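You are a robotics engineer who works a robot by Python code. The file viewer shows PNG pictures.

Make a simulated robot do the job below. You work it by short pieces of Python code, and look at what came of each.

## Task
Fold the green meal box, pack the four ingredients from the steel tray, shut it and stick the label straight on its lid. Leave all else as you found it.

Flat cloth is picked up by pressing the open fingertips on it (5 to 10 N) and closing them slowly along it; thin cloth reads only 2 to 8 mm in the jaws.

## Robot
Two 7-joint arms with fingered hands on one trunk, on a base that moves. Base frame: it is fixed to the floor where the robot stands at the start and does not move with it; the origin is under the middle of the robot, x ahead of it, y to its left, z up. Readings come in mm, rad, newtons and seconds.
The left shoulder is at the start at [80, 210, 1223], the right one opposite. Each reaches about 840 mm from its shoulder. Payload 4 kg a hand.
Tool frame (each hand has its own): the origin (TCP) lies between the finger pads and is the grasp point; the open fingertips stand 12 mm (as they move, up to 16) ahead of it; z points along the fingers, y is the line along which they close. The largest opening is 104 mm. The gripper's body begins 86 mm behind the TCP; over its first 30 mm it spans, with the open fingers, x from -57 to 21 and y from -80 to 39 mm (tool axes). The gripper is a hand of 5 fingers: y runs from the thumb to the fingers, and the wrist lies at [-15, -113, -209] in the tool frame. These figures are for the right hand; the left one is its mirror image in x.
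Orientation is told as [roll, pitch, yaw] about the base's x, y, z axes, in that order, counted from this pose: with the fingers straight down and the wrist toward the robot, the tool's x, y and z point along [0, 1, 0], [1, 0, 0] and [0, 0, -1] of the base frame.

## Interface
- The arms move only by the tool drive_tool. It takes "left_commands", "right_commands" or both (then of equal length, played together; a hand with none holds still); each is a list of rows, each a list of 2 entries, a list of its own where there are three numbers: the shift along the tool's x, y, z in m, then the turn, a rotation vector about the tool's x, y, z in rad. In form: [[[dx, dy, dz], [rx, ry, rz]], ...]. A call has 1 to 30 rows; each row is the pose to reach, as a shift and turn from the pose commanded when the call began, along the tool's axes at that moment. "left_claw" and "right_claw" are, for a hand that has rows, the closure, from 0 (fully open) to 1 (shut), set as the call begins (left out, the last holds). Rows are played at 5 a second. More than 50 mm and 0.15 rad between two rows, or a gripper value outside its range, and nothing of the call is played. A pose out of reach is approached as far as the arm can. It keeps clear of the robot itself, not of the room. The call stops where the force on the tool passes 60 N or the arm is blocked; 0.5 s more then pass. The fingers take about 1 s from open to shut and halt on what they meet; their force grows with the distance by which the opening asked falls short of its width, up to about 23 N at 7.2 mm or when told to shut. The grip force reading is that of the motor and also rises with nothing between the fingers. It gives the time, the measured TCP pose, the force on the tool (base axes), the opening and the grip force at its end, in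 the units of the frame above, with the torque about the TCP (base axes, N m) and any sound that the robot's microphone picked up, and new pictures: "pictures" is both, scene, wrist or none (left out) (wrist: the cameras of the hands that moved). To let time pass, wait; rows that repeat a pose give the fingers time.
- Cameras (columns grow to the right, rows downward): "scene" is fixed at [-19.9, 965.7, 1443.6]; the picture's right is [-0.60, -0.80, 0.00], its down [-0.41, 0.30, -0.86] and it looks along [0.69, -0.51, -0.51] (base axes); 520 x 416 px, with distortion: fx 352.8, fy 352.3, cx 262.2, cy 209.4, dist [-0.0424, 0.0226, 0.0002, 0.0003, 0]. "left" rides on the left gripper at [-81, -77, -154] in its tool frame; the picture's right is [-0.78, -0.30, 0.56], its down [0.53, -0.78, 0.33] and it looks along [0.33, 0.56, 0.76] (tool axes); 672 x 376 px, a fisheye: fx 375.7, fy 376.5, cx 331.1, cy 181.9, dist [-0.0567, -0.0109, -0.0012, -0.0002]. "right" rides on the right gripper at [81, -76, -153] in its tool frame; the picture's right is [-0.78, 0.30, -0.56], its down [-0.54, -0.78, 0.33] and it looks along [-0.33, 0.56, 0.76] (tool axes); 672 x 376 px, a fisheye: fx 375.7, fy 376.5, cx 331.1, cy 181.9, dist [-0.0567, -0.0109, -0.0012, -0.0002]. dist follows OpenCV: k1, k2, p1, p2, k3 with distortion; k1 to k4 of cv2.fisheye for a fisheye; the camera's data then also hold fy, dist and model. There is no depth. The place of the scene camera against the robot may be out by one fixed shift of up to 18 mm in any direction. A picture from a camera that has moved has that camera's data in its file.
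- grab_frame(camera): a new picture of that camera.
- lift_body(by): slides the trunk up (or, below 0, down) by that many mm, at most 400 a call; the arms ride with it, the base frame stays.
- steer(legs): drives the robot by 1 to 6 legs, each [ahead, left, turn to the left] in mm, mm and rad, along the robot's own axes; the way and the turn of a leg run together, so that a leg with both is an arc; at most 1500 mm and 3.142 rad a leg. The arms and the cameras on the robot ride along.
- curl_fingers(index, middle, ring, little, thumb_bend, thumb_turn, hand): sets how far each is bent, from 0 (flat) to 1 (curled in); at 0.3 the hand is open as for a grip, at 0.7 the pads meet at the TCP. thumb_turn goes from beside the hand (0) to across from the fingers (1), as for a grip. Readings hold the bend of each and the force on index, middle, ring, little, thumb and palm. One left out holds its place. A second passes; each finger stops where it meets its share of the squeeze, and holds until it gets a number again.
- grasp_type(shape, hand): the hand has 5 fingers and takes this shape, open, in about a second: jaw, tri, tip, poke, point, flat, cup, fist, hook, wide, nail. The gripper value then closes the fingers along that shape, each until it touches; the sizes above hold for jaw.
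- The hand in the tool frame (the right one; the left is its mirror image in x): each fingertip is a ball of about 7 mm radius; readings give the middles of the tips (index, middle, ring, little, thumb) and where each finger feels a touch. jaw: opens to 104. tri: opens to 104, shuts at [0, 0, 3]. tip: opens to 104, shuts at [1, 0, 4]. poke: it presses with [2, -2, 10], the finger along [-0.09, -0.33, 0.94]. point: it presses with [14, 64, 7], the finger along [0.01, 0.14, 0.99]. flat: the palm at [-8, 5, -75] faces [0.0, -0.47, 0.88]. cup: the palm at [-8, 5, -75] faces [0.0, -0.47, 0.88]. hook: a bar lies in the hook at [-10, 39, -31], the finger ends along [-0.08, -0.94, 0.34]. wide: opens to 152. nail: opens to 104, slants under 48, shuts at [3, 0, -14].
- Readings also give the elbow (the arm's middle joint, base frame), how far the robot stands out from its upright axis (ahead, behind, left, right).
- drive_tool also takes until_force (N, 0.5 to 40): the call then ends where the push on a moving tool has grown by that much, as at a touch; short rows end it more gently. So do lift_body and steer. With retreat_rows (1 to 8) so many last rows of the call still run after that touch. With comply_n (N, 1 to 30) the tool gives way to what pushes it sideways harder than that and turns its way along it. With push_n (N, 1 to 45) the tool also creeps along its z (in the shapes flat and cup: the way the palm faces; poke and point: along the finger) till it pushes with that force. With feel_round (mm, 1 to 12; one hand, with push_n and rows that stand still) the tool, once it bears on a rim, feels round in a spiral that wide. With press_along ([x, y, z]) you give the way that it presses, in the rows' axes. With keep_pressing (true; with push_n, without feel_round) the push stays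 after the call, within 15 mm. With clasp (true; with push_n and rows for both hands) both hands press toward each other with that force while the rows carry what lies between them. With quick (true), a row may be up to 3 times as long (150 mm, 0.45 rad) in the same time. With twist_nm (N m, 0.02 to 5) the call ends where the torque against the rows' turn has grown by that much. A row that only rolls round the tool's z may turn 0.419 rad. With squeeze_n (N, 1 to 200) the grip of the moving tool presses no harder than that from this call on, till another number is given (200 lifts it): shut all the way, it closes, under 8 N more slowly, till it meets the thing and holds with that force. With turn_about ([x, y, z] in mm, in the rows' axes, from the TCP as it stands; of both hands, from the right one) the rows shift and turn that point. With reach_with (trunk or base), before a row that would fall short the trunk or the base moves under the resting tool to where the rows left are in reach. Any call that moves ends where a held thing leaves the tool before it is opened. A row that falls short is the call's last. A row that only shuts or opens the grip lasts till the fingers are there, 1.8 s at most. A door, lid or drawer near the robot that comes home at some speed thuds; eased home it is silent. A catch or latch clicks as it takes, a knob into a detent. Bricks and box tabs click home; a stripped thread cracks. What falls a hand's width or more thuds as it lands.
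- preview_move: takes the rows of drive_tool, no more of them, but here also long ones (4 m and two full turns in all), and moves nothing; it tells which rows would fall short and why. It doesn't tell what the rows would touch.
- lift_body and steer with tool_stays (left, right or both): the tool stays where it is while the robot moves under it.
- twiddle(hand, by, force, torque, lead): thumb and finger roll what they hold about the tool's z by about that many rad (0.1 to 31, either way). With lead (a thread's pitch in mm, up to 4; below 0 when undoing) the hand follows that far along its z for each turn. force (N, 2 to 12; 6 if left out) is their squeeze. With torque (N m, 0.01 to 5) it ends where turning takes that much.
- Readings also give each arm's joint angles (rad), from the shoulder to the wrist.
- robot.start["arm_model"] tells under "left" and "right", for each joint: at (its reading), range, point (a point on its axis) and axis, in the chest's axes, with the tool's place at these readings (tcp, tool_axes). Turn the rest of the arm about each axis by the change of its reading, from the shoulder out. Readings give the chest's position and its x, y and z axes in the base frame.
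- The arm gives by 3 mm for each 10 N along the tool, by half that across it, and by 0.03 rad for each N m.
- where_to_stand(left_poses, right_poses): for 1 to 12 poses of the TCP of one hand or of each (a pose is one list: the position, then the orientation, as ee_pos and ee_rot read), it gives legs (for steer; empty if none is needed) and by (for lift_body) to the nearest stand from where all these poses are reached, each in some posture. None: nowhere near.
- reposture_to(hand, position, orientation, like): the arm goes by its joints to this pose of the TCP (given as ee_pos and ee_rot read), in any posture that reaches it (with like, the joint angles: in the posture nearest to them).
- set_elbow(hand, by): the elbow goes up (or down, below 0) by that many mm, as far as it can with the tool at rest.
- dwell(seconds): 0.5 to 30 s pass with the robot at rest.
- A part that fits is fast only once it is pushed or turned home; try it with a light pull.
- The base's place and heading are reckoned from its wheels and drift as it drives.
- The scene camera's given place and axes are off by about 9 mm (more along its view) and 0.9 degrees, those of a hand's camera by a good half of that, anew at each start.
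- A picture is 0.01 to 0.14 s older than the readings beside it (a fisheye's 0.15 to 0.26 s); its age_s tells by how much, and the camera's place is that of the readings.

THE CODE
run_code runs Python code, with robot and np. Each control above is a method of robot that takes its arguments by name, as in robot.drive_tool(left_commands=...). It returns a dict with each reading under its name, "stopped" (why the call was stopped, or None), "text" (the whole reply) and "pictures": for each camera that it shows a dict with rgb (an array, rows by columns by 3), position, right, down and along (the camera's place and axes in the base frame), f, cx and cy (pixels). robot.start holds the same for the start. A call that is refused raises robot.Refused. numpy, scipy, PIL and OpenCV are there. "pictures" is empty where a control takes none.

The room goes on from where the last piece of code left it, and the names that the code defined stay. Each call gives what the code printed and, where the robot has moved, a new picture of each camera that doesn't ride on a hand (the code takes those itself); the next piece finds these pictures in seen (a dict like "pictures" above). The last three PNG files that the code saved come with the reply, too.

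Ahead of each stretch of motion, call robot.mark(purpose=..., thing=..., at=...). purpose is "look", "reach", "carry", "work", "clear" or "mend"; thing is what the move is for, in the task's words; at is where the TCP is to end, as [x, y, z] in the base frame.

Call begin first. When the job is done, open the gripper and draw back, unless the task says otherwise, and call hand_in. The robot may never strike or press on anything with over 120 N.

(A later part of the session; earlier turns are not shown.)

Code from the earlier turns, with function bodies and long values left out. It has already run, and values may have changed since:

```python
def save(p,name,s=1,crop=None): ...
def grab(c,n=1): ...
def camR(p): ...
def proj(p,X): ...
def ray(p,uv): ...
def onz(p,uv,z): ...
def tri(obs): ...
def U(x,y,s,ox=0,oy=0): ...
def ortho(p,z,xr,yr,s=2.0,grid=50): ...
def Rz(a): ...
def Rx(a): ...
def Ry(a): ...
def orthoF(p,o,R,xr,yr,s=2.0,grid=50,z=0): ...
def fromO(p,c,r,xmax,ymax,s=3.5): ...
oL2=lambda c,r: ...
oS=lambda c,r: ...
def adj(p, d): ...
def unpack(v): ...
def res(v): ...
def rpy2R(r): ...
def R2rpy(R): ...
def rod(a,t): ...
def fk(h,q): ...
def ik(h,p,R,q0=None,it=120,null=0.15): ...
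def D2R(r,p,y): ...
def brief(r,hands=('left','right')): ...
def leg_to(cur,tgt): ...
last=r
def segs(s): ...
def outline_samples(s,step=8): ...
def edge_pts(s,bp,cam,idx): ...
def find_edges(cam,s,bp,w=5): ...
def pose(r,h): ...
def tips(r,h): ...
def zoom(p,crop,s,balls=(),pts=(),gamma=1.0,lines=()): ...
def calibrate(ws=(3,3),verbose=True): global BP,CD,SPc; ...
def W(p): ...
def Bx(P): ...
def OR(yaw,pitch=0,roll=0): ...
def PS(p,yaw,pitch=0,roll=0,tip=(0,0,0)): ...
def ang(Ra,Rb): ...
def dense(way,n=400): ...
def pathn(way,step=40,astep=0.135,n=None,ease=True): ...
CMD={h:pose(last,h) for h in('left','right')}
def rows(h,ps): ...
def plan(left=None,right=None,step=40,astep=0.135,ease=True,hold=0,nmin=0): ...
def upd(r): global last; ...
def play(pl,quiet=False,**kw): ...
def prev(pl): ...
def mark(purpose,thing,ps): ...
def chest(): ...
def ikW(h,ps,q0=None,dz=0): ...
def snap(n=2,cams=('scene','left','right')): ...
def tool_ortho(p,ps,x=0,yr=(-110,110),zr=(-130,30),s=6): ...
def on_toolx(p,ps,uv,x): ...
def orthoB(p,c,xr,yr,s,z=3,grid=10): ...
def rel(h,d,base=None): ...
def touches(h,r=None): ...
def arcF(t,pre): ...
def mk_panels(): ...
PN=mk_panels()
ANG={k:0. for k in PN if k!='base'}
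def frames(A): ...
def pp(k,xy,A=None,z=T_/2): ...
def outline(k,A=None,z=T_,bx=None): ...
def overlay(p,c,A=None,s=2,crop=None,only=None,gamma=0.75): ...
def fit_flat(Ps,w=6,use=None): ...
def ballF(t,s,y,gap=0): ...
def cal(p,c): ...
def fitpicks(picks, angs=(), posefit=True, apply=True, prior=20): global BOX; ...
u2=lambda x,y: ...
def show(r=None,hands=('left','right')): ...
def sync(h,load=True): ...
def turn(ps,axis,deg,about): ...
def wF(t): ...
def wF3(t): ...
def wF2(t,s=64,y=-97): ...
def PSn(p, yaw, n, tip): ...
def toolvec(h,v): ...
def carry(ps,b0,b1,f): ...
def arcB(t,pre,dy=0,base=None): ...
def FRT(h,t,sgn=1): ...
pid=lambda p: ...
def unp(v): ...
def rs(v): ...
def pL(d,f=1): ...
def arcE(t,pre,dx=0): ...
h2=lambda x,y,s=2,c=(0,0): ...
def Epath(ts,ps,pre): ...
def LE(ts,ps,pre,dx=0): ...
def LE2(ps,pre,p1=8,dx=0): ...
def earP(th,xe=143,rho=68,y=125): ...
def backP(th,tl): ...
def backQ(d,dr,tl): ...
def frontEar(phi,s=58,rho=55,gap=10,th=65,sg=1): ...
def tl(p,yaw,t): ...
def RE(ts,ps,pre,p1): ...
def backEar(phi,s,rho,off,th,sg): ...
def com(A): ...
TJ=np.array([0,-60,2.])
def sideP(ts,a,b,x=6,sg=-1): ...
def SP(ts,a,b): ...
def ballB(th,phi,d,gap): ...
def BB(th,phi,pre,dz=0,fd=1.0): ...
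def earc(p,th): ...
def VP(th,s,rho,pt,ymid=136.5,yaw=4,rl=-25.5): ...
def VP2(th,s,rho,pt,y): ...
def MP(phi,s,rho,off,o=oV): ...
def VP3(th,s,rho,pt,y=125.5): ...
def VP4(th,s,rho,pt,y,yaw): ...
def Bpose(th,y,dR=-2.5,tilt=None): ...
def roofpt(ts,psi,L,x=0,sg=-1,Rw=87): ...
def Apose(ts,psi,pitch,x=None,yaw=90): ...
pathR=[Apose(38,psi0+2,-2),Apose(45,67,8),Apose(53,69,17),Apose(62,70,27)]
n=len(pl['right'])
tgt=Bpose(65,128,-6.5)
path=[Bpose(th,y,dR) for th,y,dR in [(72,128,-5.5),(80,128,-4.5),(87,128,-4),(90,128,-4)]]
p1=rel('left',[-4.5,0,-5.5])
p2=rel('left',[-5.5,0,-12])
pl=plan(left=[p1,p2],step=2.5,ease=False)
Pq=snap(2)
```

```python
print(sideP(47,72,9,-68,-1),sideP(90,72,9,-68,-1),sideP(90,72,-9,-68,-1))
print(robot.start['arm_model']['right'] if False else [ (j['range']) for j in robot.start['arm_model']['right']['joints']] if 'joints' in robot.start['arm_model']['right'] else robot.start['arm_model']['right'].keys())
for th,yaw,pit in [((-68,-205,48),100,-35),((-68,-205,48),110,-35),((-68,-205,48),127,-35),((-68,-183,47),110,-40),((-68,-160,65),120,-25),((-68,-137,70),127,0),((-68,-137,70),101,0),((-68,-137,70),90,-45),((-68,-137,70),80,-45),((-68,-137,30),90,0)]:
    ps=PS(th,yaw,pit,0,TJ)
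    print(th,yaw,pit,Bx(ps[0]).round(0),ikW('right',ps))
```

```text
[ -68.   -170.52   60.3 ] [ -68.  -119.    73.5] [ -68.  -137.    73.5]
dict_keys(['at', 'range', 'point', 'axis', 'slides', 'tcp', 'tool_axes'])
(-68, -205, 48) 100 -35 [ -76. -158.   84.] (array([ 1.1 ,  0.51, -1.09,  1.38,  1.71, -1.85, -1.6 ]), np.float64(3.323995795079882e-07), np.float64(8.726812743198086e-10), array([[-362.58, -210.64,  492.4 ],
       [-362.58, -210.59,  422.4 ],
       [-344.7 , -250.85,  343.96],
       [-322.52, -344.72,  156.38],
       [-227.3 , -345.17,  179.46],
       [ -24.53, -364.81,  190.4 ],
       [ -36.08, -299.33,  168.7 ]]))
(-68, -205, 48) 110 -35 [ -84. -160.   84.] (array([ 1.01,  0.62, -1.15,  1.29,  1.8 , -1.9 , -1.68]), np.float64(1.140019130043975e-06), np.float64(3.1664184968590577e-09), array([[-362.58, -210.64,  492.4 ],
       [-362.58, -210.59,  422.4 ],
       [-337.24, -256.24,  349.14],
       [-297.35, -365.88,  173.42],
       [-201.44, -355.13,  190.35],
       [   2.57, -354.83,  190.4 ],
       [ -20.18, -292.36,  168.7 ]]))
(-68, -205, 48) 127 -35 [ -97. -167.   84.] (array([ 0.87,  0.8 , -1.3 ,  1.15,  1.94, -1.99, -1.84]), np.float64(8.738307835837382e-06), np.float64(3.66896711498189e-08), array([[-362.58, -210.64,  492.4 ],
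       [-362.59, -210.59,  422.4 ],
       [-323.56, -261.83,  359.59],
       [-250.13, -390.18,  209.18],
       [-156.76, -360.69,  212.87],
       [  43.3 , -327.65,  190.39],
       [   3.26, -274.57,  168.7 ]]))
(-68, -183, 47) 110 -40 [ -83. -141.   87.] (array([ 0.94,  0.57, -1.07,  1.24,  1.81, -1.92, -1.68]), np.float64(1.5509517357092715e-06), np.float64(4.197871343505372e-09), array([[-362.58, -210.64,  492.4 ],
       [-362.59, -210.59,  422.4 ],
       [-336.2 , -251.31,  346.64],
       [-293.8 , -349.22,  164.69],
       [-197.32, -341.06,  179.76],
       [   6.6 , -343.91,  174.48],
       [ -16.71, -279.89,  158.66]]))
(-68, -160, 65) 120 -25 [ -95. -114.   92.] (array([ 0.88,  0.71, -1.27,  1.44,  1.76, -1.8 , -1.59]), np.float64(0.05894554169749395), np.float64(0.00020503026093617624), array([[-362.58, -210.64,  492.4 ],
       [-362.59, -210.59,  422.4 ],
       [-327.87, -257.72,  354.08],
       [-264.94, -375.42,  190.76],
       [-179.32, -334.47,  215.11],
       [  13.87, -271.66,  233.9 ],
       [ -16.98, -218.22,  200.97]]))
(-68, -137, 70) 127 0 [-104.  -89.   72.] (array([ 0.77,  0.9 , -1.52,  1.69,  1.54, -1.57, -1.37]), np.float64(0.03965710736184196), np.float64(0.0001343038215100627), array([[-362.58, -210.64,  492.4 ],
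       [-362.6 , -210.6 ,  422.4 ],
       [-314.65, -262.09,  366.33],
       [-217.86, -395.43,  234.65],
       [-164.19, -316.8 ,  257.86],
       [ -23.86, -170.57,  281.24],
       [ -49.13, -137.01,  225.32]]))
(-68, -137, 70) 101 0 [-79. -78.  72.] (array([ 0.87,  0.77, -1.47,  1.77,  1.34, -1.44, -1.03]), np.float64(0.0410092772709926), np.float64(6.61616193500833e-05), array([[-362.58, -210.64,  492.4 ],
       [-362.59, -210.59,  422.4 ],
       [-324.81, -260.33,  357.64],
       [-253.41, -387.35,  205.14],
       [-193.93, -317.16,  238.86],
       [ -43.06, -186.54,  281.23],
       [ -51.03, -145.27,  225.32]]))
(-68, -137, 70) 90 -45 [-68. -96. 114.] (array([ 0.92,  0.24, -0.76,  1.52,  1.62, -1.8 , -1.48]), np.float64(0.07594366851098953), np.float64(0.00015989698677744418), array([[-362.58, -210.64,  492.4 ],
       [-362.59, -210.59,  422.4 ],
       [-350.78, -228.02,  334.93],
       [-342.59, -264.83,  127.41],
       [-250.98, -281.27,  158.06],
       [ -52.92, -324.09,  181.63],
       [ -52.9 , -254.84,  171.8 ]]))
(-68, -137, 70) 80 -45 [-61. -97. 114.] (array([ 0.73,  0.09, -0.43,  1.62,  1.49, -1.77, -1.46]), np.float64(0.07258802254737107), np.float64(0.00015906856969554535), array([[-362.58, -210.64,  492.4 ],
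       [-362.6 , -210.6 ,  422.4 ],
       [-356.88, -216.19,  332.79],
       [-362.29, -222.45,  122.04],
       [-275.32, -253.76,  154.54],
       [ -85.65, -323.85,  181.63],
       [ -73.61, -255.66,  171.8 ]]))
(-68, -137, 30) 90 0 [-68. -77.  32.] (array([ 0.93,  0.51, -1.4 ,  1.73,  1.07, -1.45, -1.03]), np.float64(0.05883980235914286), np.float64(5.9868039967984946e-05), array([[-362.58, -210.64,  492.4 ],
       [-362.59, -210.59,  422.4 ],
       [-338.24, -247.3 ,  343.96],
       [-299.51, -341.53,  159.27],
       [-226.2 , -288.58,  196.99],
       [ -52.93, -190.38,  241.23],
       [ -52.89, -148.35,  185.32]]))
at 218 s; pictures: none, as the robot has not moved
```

```python
print(np.round(robot.start['arm_model']['right']['range'],2))
sync('right',False)
print(Bx(CMD['right'][0]+CMD['right'][1]@np.array(TJ)))
wa=[PS((-20,-185,145),92,12,0,TJ),PS((-50,-215,95),100,-15,0,TJ),PS((-68,-208,52),108,-30,0,TJ)]
wb=[PS((-68,-184,50),112,-32,0,TJ),PS((-68,-160,64),122,-22,0,TJ),PS((-68,-145,70),127,-10,0,TJ),PS((-68,-138,70),127,0,0,TJ)]
wc=[PS((-68,-138,70),101.5,0,0,TJ)]
pl=plan(right=wa+wb+wc,step=30,astep=0.14)
print(len(pl['right'])); prev(pl)
```

```text
[[-1.87  1.87]
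 [-1.15  2.16]
 [-2.57  2.57]
 [ 0.03  2.57]
 [-2.86  2.86]
 [-2.01  2.01]
 [-3.    3.  ]]
[   1.69 -168.69  158.62]
18
18 rows: every row is in reach
at 218 s; pictures: scene
```

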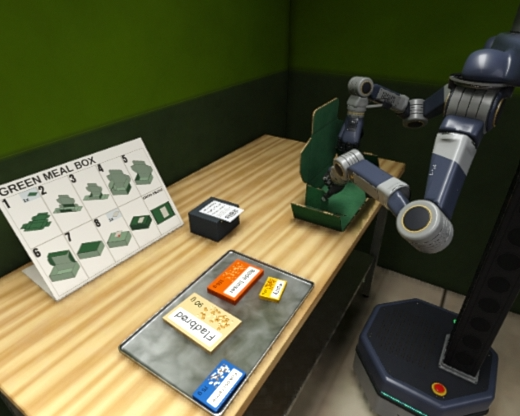

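```python
p2=rel('left',[0,0,-3.5])
mark('work','back wall of the meal box',p2)
r=play(plan(left=[p2],step=2,ease=False))
mark('clear','right inner wall of the meal box',CMD['right'])
r=robot.curl_fingers(index=0.3,middle=0.08,ring=0.05,little=0.05,thumb_bend=0.3,thumb_turn=1.0,hand='right'); upd(r); show()
Pq=snap(2)
A=dict(ANG); A['sideR']=47; A['inR']=54
save(overlay(Pq['left'],'left',A,s=2),'b.png')
save(overlay(Pq['right'],'right',A,s=2),'c.png')
```

```text
t 218.9 stopped None []
  left tcp [ 19.2 119.7  48.8] ypr [-90.2  -0.2  32. ] err [1.2 0.8 4.6] F [0.6 1.4 5.8] open 3.5 ff [14.7, 0.0, 0.1, 0.0, 15.8, 0.0]
     tips [[17.3, 121.1, 45.7], [-4.6, 121.8, 104.0], [6.2, 125.2, 118.9], [12.8, 124.5, 127.7], [20.9, 134.0, 46.8]] q [1.421, 0.789, -1.878, 1.885, 1.07, -0.806, -1.253] elbow [-315.  422.  215.]
   touches left [(0, [17.3, 125.8, 45.5], 'off', [-0.0, 4.7, -0.2]), (4, [21.0, 129.1, 46.4], 'off', [0.1, -4.9, -0.4])]
t 220.2 stopped None []
  left tcp [ 19.3 119.7  48.7] ypr [-90.2  -0.2  32. ] err [1.3 0.8 4.5] F [0.5 1.2 6.5] open 3.5 ff [14.7, 0.0, 0.1, 0.1, 15.9, 0.0]
     tips [[17.4, 121.1, 45.6], [-4.5, 121.7, 103.9], [6.3, 125.1, 118.8], [12.9, 124.4, 127.6], [21.0, 134.0, 46.7]] q [1.419, 0.789, -1.878, 1.887, 1.07, -0.808, -1.253] elbow [-313.  423.  215.]
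     mean F [0.01 1.02 6.53]
   touches left [(0, [17.3, 125.7, 45.5], 'off', [-0.1, 4.6, -0.1]), (4, [20.9, 128.7, 47.3], 'off', [-0.0, -5.3, 0.6])]
  right tcp [   1.8 -113.9  132.6] ypr [90.  27.2  0.1] err [-0.1  0.6 -0.2] F [ 1.  -0.2  1.1] open 66.9 ff [0.0, 0.0, 0.1, 0.0, 0.1, 0.1]
     tips [[-3.2, -97.5, 114.6], [12.7, -93.9, 109.8], [28.6, -87.1, 113.4], [44.6, -70.5, 125.8], [1.7, -166.5, 157.2]] q [0.415, 0.979, -1.122, 1.592, 1.051, -1.82, -0.679] elbow [-155. -338.  251.]
     mean F [ 0.03 -0.16  0.27]
at 220 s; pictures: scene, b.png, c.png
```

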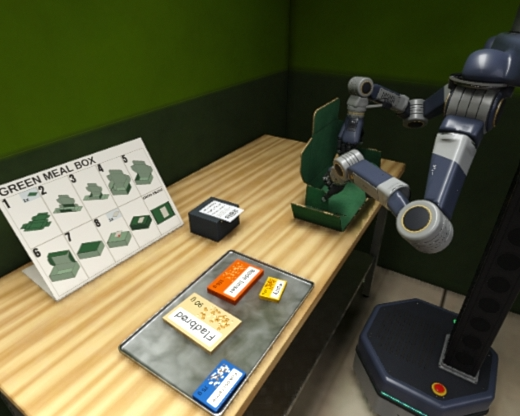

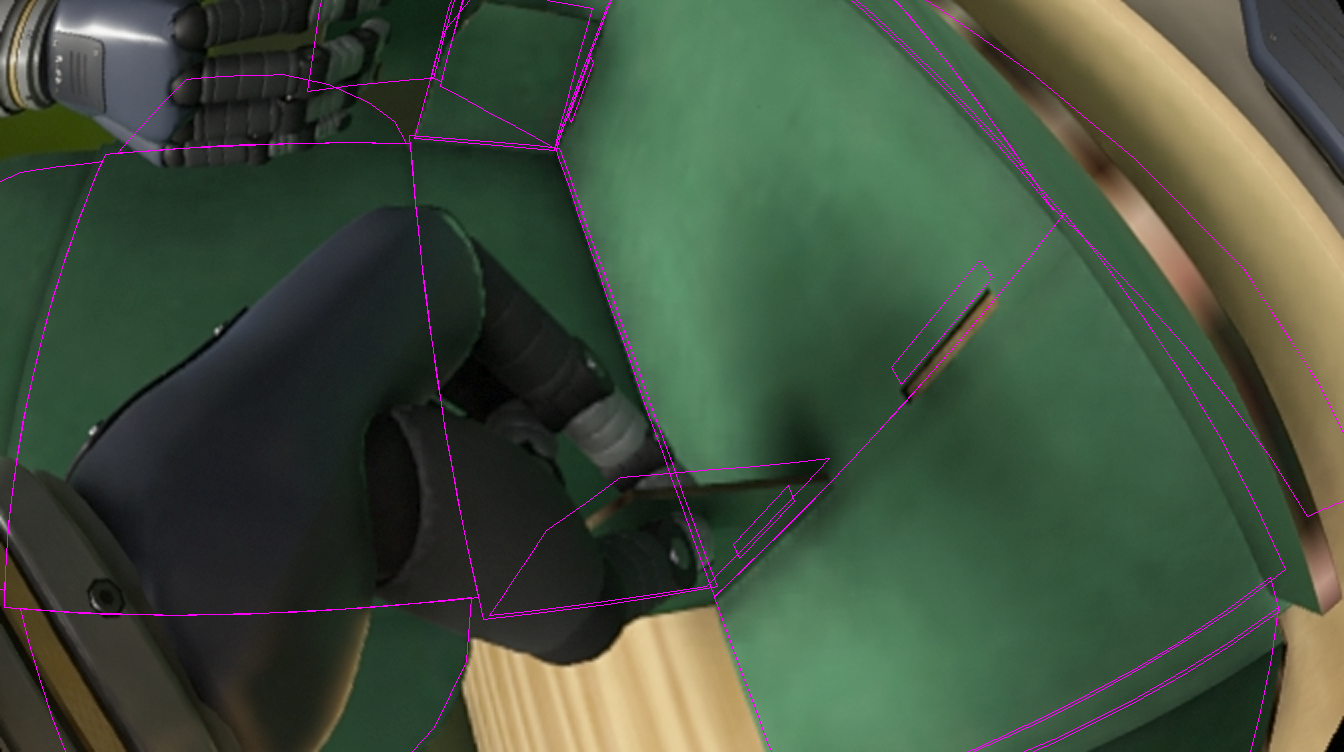

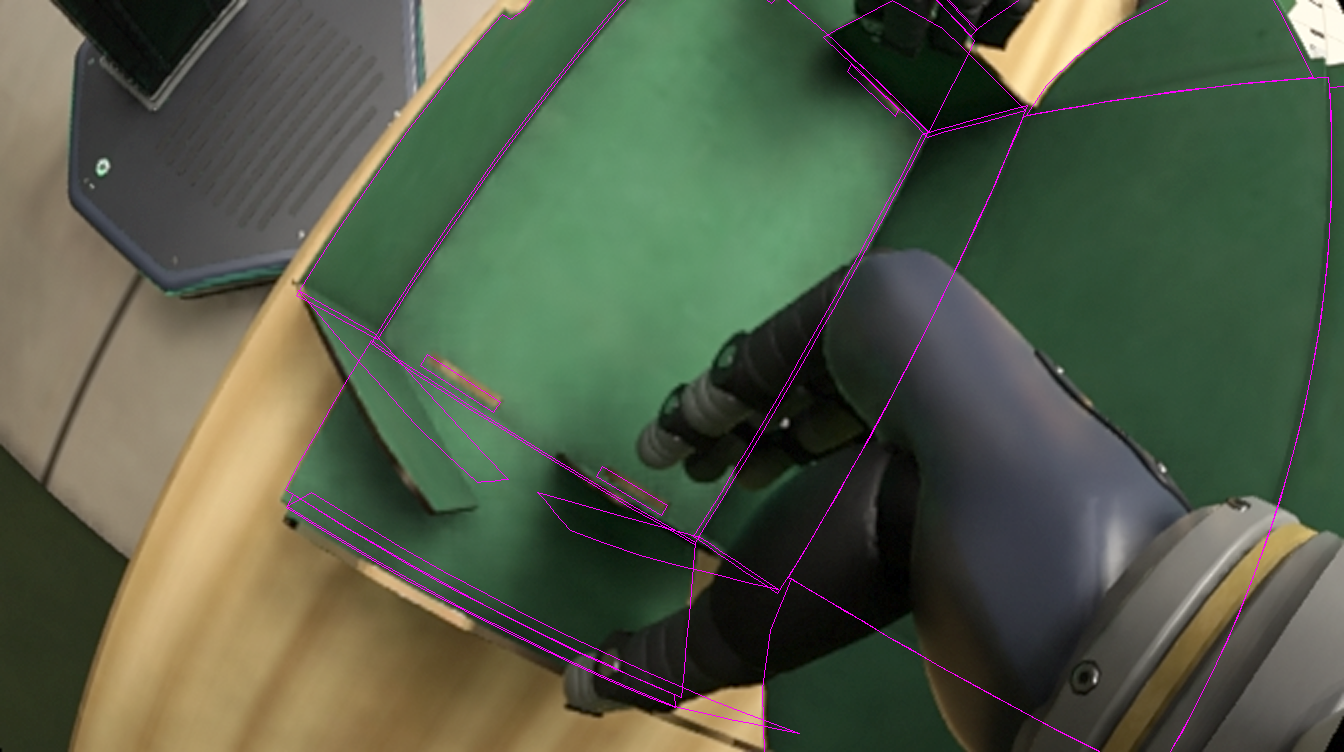

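```python
print(last['text'])
```

```text
time_s: 220.2
left_ee_pos: [668.5, 152.5, 848.9]
left_ee_rot: [0.558, -0.003, -1.2]
left_force: [0.0, 1.3, 6.5]
left_mean force: [-0.36, 0.95, 6.53]
left_wrist_torque: [0.04, -0.03, 0.02]
left_opening: 3.5
left_grasp_force: 18.0
left_shape: tip
left_bend: [0.72, 1.0, 1.0, 1.0, 0.63, 1.0]
left_finger forces: [14.7, 0.0, 0.1, 0.1, 15.9, 0.0]
left_fingertips: [[-3.3, -1.4, 1.6], [9.0, -1.8, -59.5], [26.0, -5.2, -66.4], [36.3, -4.5, -70.4], [0.3, -14.3, 2.5]]
left_touch: [[-3.4, -6.0, 1.6], -, -, -, [0.6, -9.0, 2.0]]
left_joint angles: [1.419, 0.789, -1.878, 1.887, 1.07, -0.808, -1.253]
left_elbow: [248.8, 313.9, 1015.0]
right_ee_pos: [737.4, -71.4, 932.8]
right_ee_rot: [0.001, 0.474, 1.945]
right_force: [1.0, 0.2, 1.1]
right_mean force: [0.09, -0.14, 0.27]
right_wrist_torque: [-0.01, 0.01, -0.02]
right_opening: 66.9
right_grasp_force: 0.0
right_shape: fingers
right_bend: [0.53, 0.5, 0.49, 0.46, 0.34, 0.97]
right_finger forces: [0.0, 0.0, 0.1, 0.0, 0.1, 0.1]
right_fingertips: [[5.0, 22.8, 8.5], [-10.9, 28.2, 11.1], [-26.8, 32.6, 4.8], [-42.8, 41.7, -13.8], [0.1, -58.0, 2.1]]
right_joint angles: [0.415, 0.979, -1.122, 1.592, 1.051, -1.82, -0.679]
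right_elbow: [673.1, -337.3, 1051.4]
trunk travel left (down, up): [-598.0, 242.0]
robot x, y, heading: [293.0, -120.3, 0.324]
stands out: [503.0, 270.0, 505.0, 398.0]
chest position: [294.2, -118.7, 1222.6]
chest axes: [[0.9499, 0.3126, -0.0018], [-0.3126, 0.9499, -0.0004], [0.0015, 0.001, 1.0]]
at 220 s; pictures: none, as the robot has not moved
```

```python
sync('right',False)
wa=[PS((-12,-198,160),92,17,0,TJ),PS((-35,-216,135),96,0,0,TJ),PS((-55,-220,95),102,-17,0,TJ)]
pl=plan(right=wa,step=28,astep=0.14)
pl['left']=[rel('left',[0,0,-2.5])]*len(pl['right'])
prev(pl)
mark('reach','right side wall of the meal box',wa[-1])
r=play(pl); print(r['right_bend'])
Pq=snap(2)
ANG['sideR']=44; ANG['inR']=48; ANG['efR']=66; ANG['ebR']=90
save(overlay(Pq['left'],'left',s=2),'b.png')
save(overlay(Pq['right'],'right',s=2),'c.png')
```

```text
7 rows: every row is in reach
t 222.1 stopped None []
  right tcp [ -67.9 -164.9  113.5] ypr [102.1 -17.   -0.2] err [-1.1 -0.4 -1. ] F [ 0.2 -0.2  0. ] open 81.2 ff [0.0, 0.0, 0.1, 0.1, 0.1, 0.1]
     tips [[-80.4, -130.4, 115.9], [-73.5, -83.7, 140.4], [-53.3, -81.3, 149.4], [-32.0, -102.6, 154.4], [-55.4, -220.5, 94.7]] q [1.054, 0.67, -1.154, 1.604, 1.602, -1.784, -1.381] elbow [-300. -380.  182.]
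  left tcp [ 18.5 120.5  47.9] ypr [-90.1  -0.3  32.1] err [0.4 1.5 6.2] F [1.2 0.9 9.9] open 3.6 ff [15.3, 0.0, 0.1, 0.0, 16.2, 0.0]
     tips [[16.5, 121.8, 44.8], [-5.6, 122.6, 103.1], [5.2, 126.0, 117.9], [11.7, 125.4, 126.8], [20.1, 134.7, 45.9]] q [1.422, 0.789, -1.881, 1.883, 1.07, -0.801, -1.26] elbow [-313.  426.  216.]
   touches left [(0, [17.0, 125.1, 44.4], 'off', [0.5, 3.3, -0.4]), (4, [19.9, 129.8, 46.5], 'off', [-0.2, -4.9, 0.6])]
[0.43, 0.14, 0.1, 0.21, 0.26, 0.97]
at 222 s; pictures: scene, b.png, c.png
```

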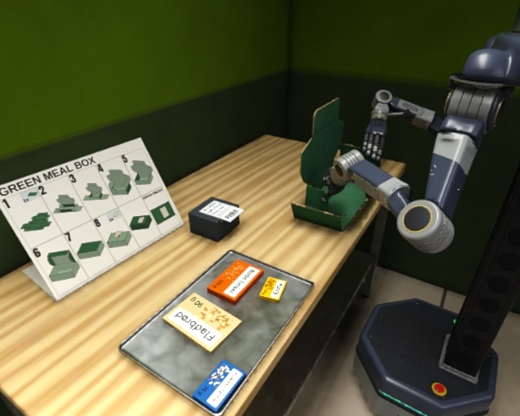

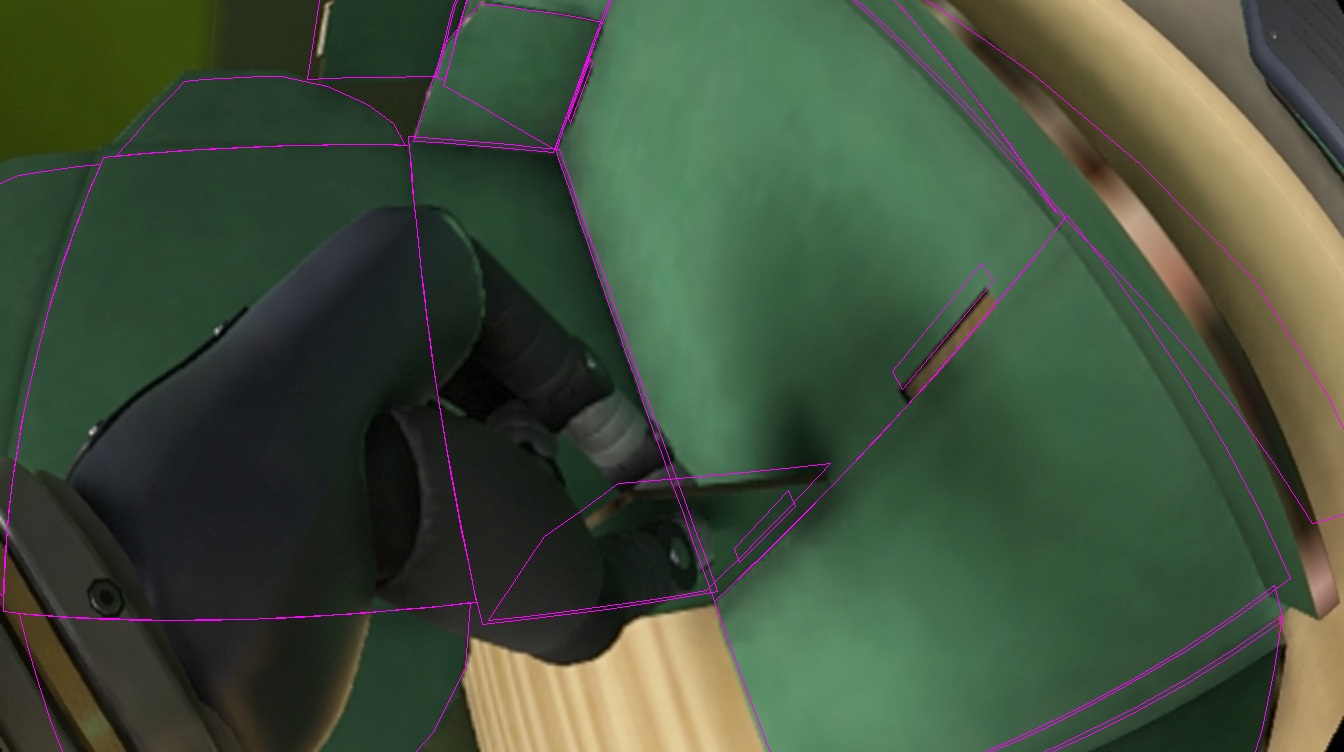

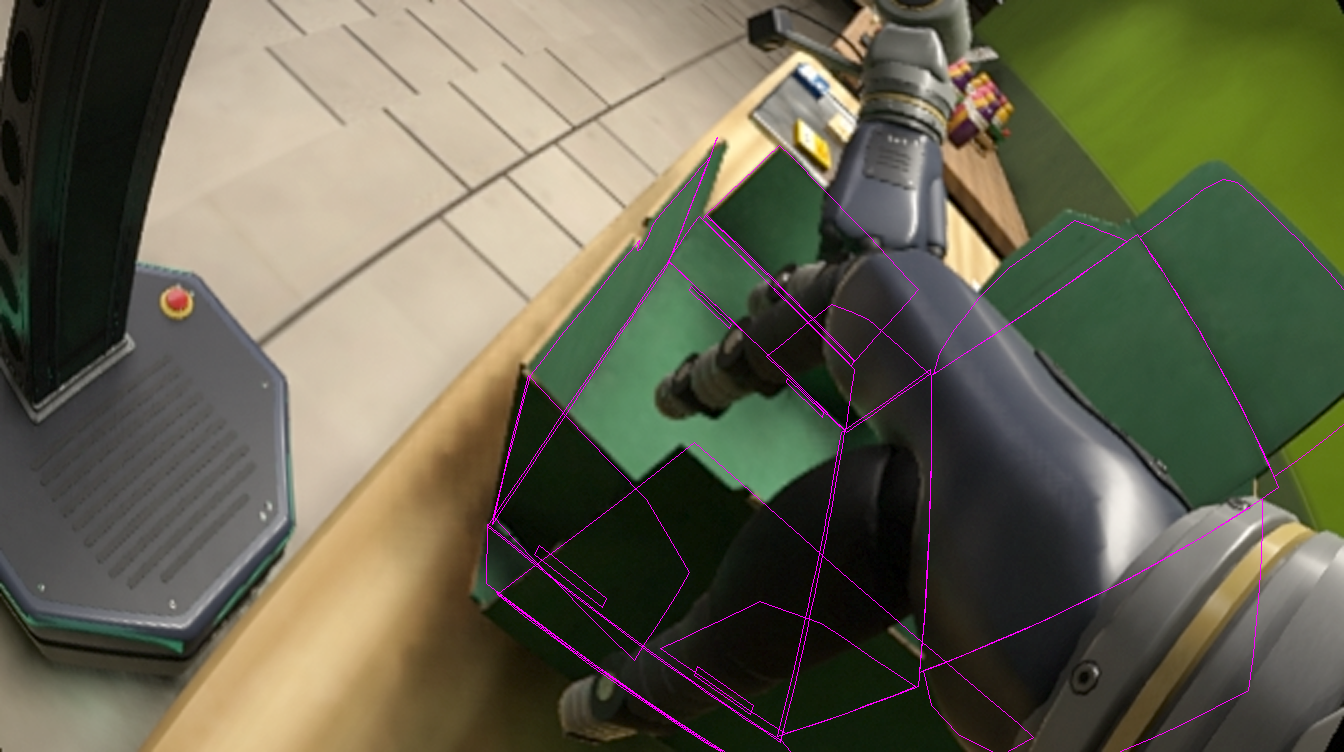

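```python
print(PN['sideR'],PN['inR'],PN['topR'],PN['efR'])
picks=[('right',Pq['right'],'sideR',(-87,-211.5),0,h2(472,597)),('right',Pq['right'],'inR',(-81,-298),1.5,h2(682,445)),('right',Pq['right'],'front',(-169.4,-125),1.5,h2(524,368))]
fitpicks(picks,angs=('sideR','inR','front'),posefit=False,apply=True)
print(pp('sideR',(0,-211.5)),pp('inR',(0,-298)),pp('front',(-169.4,-125)))
```

```text
('base', (0, -128), (-1, 0, 0), [(-87.5, -128), (87.5, -128), (87.5, -211.5), (-87.5, -211.5)]) ('topR', (0, -218.5), (-1, 0, 0), [(-84, -218.5), (84, -218.5), (81, -298), (-81, -298)]) ('sideR', (0, -211.5), (-1, 0, 0), [(-84, -211.5), (84, -211.5), (84, -218.5), (-84, -218.5)]) ('front', (0, -125), (-1, 0, 0), [(-90.3, -125), (-90.3, -206.5), (-151.6, -206.5), (-163.1, -182.7), (-167.5, -125)])
shift [0. 0.] turn 0.00 {'sideR': 41.2, 'inR': 55.8, 'front': 67.6} res [1.6 0.9 1.7]
[   0.   -190.83   56.5 ] [   0.   -171.92  137.96] [-118.45 -125.     77.66]
at 222 s; pictures: none, as the robot has not moved
```

```python
wb=[PS((-68,-212,60),108,-28,0,TJ),PS((-71,-197,50),113,-32,0,TJ),PS((-72,-181,58),120,-30,-1,TJ),PS((-72,-165,64),127,-24,-2,TJ),PS((-72,-150,68),132,-14,-4,TJ),PS((-72,-141,69),134,-6,-5,TJ),PS((-72,-139,69),134,0,-5,TJ)]
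pl=plan(right=wb,step=14,astep=0.09)
prev(pl)
JT=np.array([[6,59,3],[-11,59,4],[-28,60,0],[-43,57,-19],[0,-60,2]])
for p in wb: print([Bx(p[0]+p[1]@t).round(0).tolist() for t in JT])
```

```text
13 rows: every row is in reach
[[-106.0, -113.0, 115.0], [-90.0, -108.0, 114.0], [-74.0, -103.0, 118.0], [-56.0, -110.0, 133.0], [-68.0, -212.0, 60.0]]
[[-116.0, -106.0, 112.0], [-101.0, -99.0, 111.0], [-85.0, -93.0, 115.0], [-66.0, -99.0, 130.0], [-71.0, -197.0, 50.0]]
[[-129.0, -94.0, 117.0], [-114.0, -85.0, 116.0], [-99.0, -78.0, 120.0], [-80.0, -81.0, 135.0], [-72.0, -181.0, 58.0]]
[[-142.0, -81.0, 111.0], [-129.0, -71.0, 111.0], [-115.0, -62.0, 116.0], [-97.0, -62.0, 132.0], [-72.0, -165.0, 64.0]]
[[-154.0, -68.0, 95.0], [-141.0, -57.0, 96.0], [-129.0, -46.0, 101.0], [-113.0, -42.0, 120.0], [-72.0, -150.0, 68.0]]
[[-159.0, -60.0, 80.0], [-146.0, -48.0, 80.0], [-135.0, -36.0, 86.0], [-122.0, -31.0, 106.0], [-72.0, -141.0, 69.0]]
[[-159.0, -57.0, 67.0], [-147.0, -46.0, 68.0], [-135.0, -33.0, 73.0], [-124.0, -26.0, 94.0], [-72.0, -139.0, 69.0]]
at 222 s; pictures: scene
```

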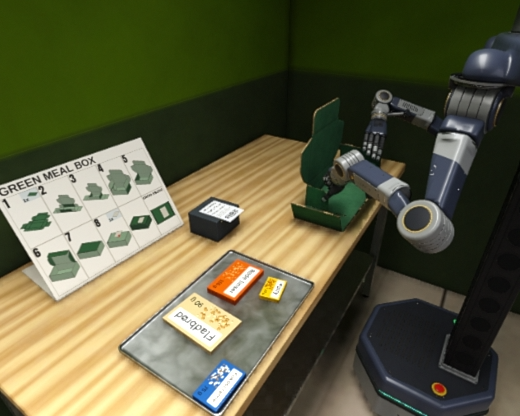

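```python
mark('work','right side wall of the meal box',wb[-1])
r=play(pl,right_claw=0.0); show(last,('left',)); print(r['right_bend'],r['right_shape'])
Pq=snap(2)
ANG['sideR']=88; ANG['efR']=88
save(overlay(Pq['left'],'left',s=2),'b.png')
save(overlay(Pq['right'],'right',s=2),'c.png')
save(overlay(Pq['scene'],'scene',s=4,crop=(230,80,450,270)),'a.png')
```

```text
t 225.2 stopped None []
  right tcp [-112.8  -98.3   72.2] ypr [133.8   0.2  -5.4] err [ 1.  -2.4  1.2] F [-0.4 -5.   2.2] open 103.1 ff [0.0, 0.0, 0.0, 0.0, 4.6, 0.0]
     tips [[-154.3, -63.7, 68.3], [-145.4, -47.9, 69.4], [-134.0, -35.1, 74.1], [-122.4, -28.8, 95.5], [-72.8, -142.8, 71.1]] q [0.845, 0.838, -1.518, 1.754, 1.492, -1.621, -1.524] elbow [-238. -396.  225.]
   touches right [(4, [-79.2, -132.7, 90.8], 'off', [-6.4, 10.1, 19.8])]
t 225.2 stopped None []
  left tcp [ 18.3 120.2  47.9] ypr [-90.1  -0.2  32.1] err [0.2 1.3 6.2] F [1.7 1.  9.6] open 3.6 ff [14.9, 0.0, 0.0, 0.0, 16.5, 0.1]
     tips [[16.3, 121.6, 44.8], [-5.8, 122.2, 103.1], [5.0, 125.6, 117.9], [11.5, 125.0, 126.8], [19.9, 134.5, 45.9]] q [1.424, 0.789, -1.883, 1.881, 1.07, -0.801, -1.26] elbow [-313.  426.  216.]
   touches left [(0, [16.4, 126.1, 44.2], 'off', [0.1, 4.5, -0.5]), (4, [18.9, 129.9, 46.3], 'off', [-0.9, -4.6, 0.4])]
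[0.33, 0.3, 0.3, 0.31, 0.28, 0.96] jaw
at 225 s; pictures: scene, b.png, c.png, a.png
```

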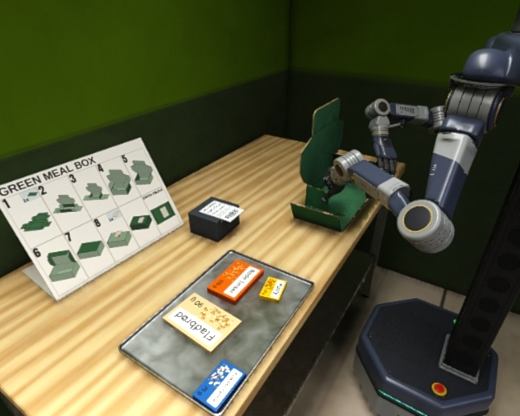

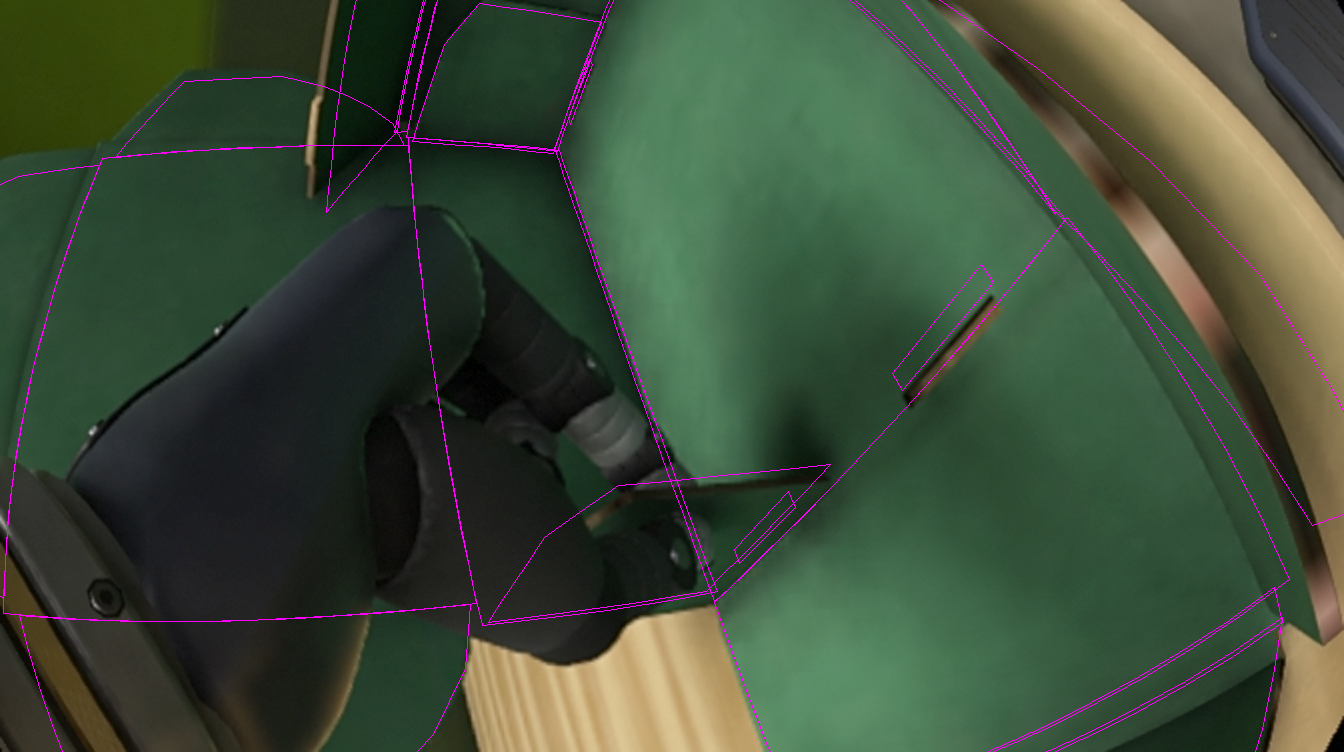

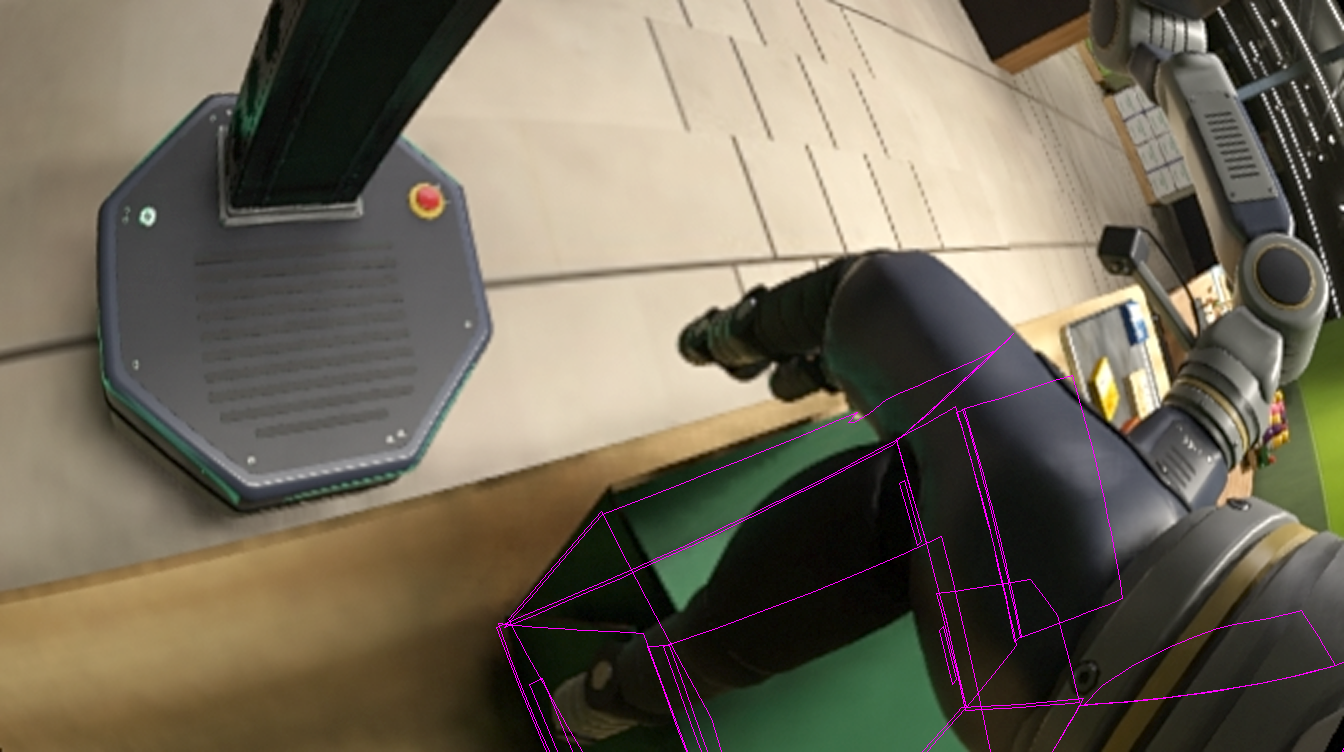

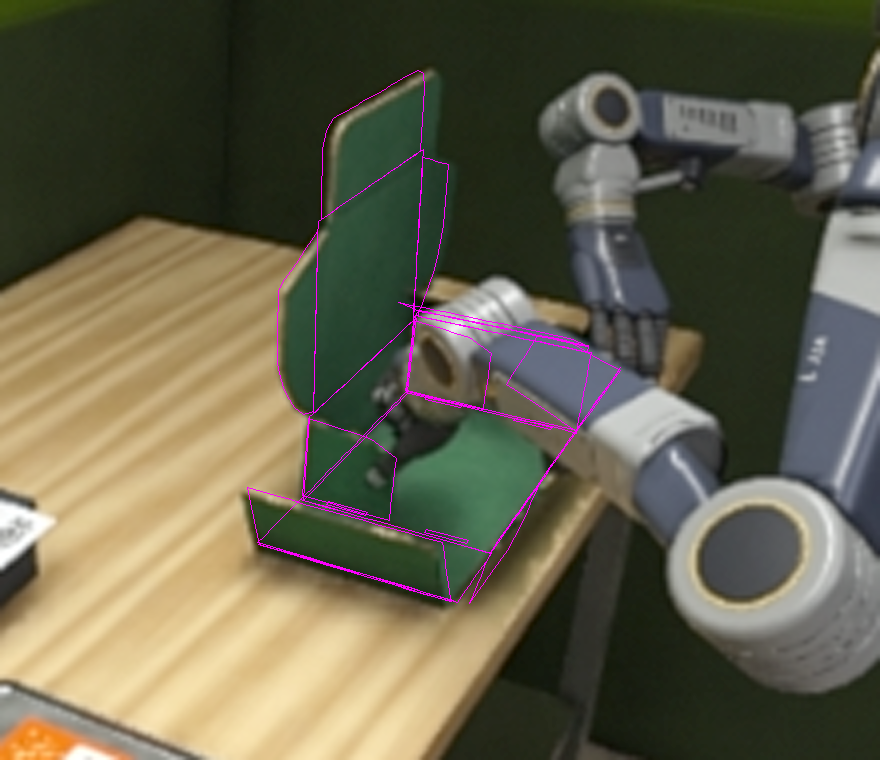

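```python
wc=[PS((-72,-140.5,69),125,0,-5,TJ),PS((-72,-140.5,69),115.5,0,-5,TJ)]
for p in wc: print([Bx(p[0]+p[1]@t).round(0).tolist() for t in JT])
pl=plan(right=wc,step=7,astep=0.06)
mark('work','front wall of the meal box',wc[-1])
r=play(pl); show(last,('left',))
Pq=snap(2)
ANG['front']=89; ANG['efR']=90; ANG['sideR']=89; ANG['inR']=50
save(overlay(Pq['left'],'left',s=2),'b.png')
save(overlay(Pq['right'],'right',s=2),'c.png')
save(overlay(Pq['scene'],'scene',s=4,crop=(230,80,450,270)),'a.png')
```

```text
[[-145.0, -46.0, 67.0], [-131.0, -37.0, 68.0], [-118.0, -26.0, 73.0], [-106.0, -21.0, 94.0], [-72.0, -140.0, 69.0]]
[[-129.0, -36.0, 67.0], [-113.0, -28.0, 68.0], [-99.0, -20.0, 73.0], [-85.0, -17.0, 94.0], [-72.0, -140.0, 69.0]]
t 227.1 stopped None []
  right tcp [-98.8 -87.9  70.2] ypr [115.6   0.2  -5.4] err [-0.8 -1.5 -0.8] F [-2.3 -2.9  0.1] open 95.9 ff [0.0, 0.0, 0.9, 0.0, 2.5, 0.0]
     tips [[-127.4, -42.1, 66.4], [-114.0, -29.9, 67.5], [-100.6, -22.9, 72.5], [-86.2, -18.9, 93.6], [-72.7, -140.8, 69.9]] q [0.929, 0.759, -1.52, 1.81, 1.372, -1.506, -1.288] elbow [-266. -393.  206.]
   touches right [(2, [-94.5, -22.4, 78.4], 'off', [6.2, 0.5, 5.9]), (4, [-77.9, -129.8, 89.6], 'off', [-5.3, 11.1, 19.7])]
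t 227.1 stopped None []
  left tcp [ 18.3 120.3  47.8] ypr [-90.1  -0.3  32.1] err [0.2 1.4 6.1] F [1.5 0.8 9.9] open 3.6 ff [15.1, 0.0, 0.1, 0.1, 16.3, 0.1]
     tips [[16.4, 121.7, 44.7], [-5.7, 122.4, 103.0], [5.0, 125.9, 117.8], [11.6, 125.2, 126.7], [19.9, 134.6, 45.8]] q [1.422, 0.787, -1.881, 1.881, 1.07, -0.801, -1.26] elbow [-313.  426.  216.]
   touches left [(0, [17.3, 126.6, 45.2], 'off', [0.9, 4.9, 0.6]), (4, [19.5, 129.5, 46.5], 'off', [-0.4, -5.1, 0.7])]
at 227 s; pictures: scene, b.png, c.png, a.png
```

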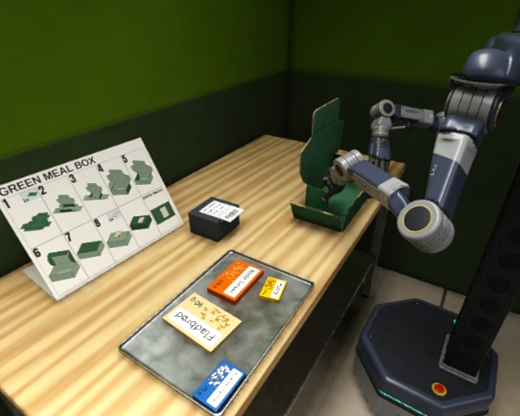

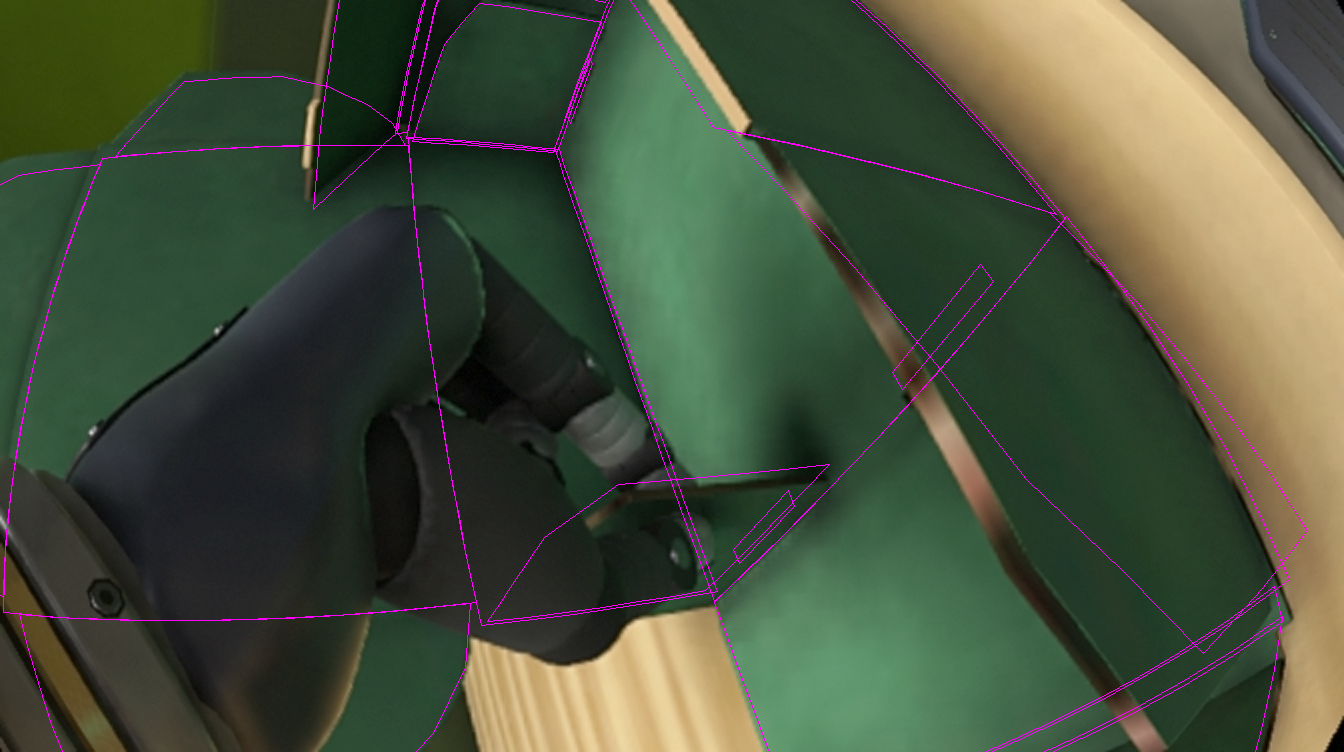

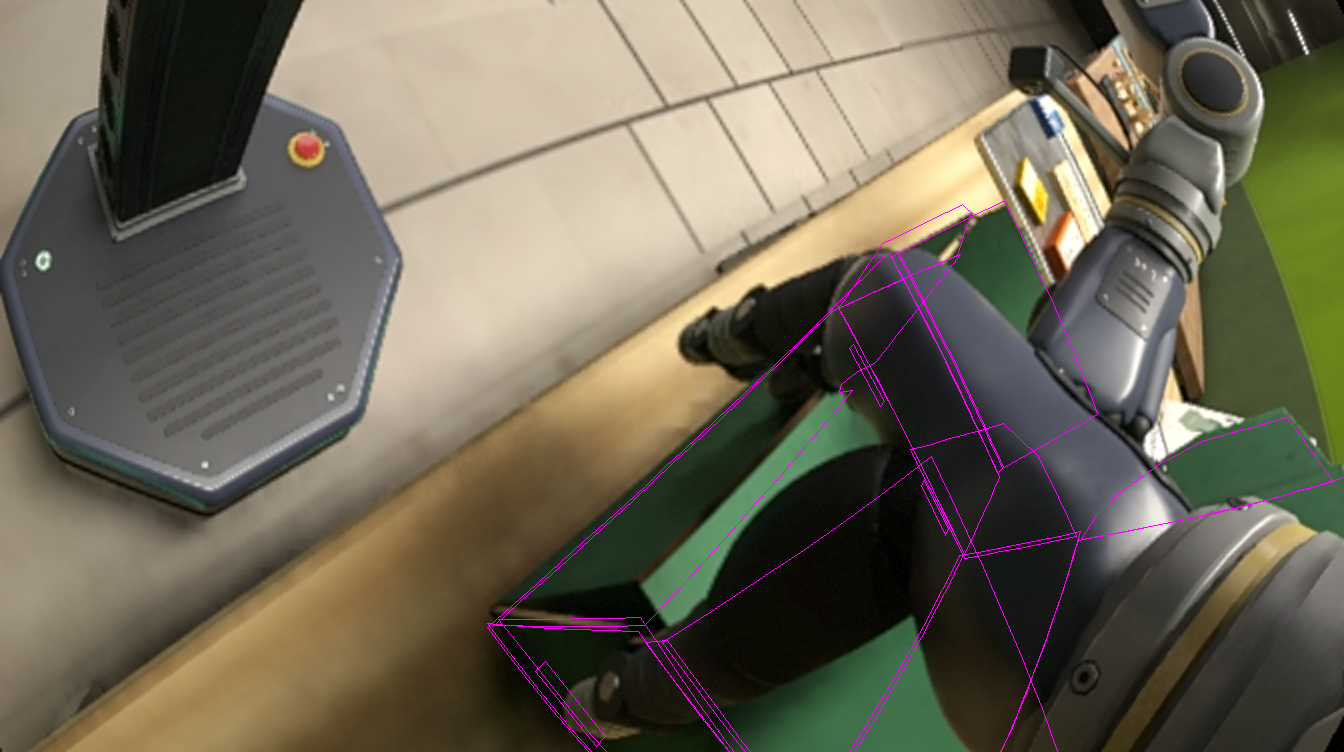

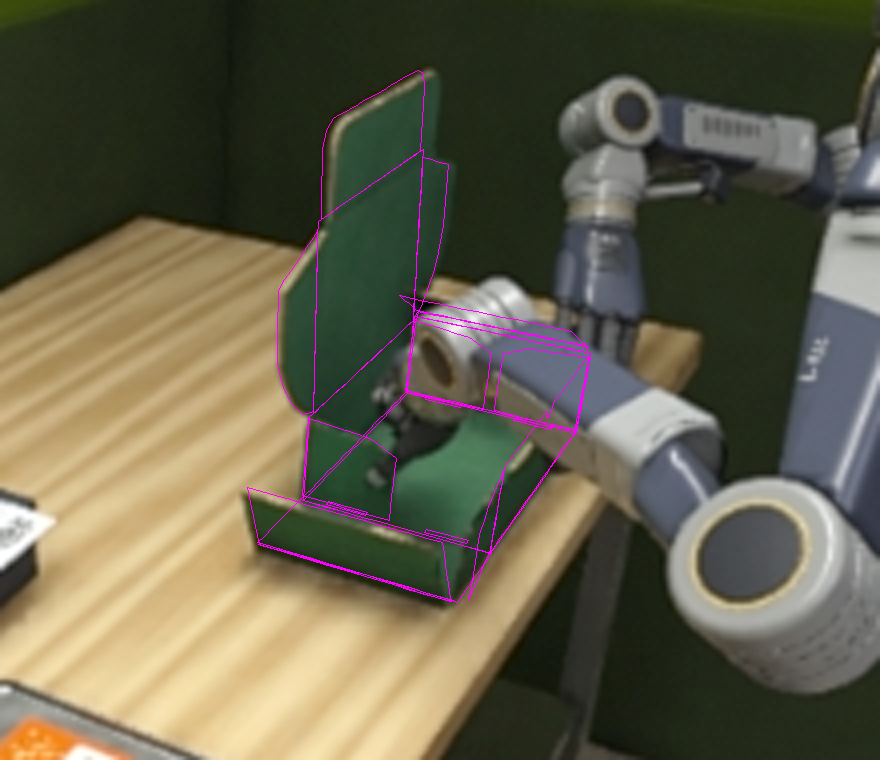

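```python
picks=[('right',Pq['right'],'base',(-87.5,-128),0,h2(492,611)),('right',Pq['right'],'front',(-169.4,-125),1.5,h2(641,583)),
       ('left',Pq['left'],'front',(-169.4,125),1.5,h2(745,128)),('left',Pq['left'],'base',(87,-125),3,h2(557,151)),('left',Pq['left'],'base',(87,128),3,h2(716,604)),('left',Pq['left'],'inR',(81,-298),1.5,h2(311,198))]
fitpicks(picks,angs=('front','inR'),posefit=True,apply=False)
fitpicks([picks[i] for i in (0,1,3)],angs=('front',),posefit=True,apply=False)
wd=[PS((-72,-140,69),113.5,0,-5,TJ),PS((-72,-139,71),115,-12,-4,TJ),PS((-72,-137,74),100,-32,-2,TJ),PS((-72,-136,77),86,-50,0,TJ)]
for p in wd: print([Bx(p[0]+p[1]@t).round(0).tolist() for t in JT])
pl=plan(right=wd,step=14,astep=0.11); prev(pl)
```

```text
shift [-0.64  4.08] turn -1.00 {'front': 86.2, 'inR': 49.5} res [2.  0.6 0.7 0.7 2.7 5.3]
shift [1.38 3.96] turn -1.32 {'front': 85.4} res [0.2 0.1 0.1]
[[-125.0, -33.0, 67.0], [-109.0, -26.0, 68.0], [-94.0, -19.0, 73.0], [-81.0, -16.0, 94.0], [-72.0, -140.0, 69.0]]
[[-127.0, -36.0, 94.0], [-111.0, -29.0, 95.0], [-96.0, -22.0, 100.0], [-81.0, -22.0, 119.0], [-72.0, -139.0, 71.0]]
[[-96.0, -38.0, 136.0], [-79.0, -35.0, 136.0], [-62.0, -33.0, 140.0], [-46.0, -44.0, 155.0], [-72.0, -137.0, 74.0]]
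[[-73.0, -59.0, 168.0], [-56.0, -59.0, 167.0], [-39.0, -63.0, 170.0], [-25.0, -80.0, 180.0], [-72.0, -136.0, 77.0]]
11 rows: every row is in reach
at 229 s; pictures: scene
```

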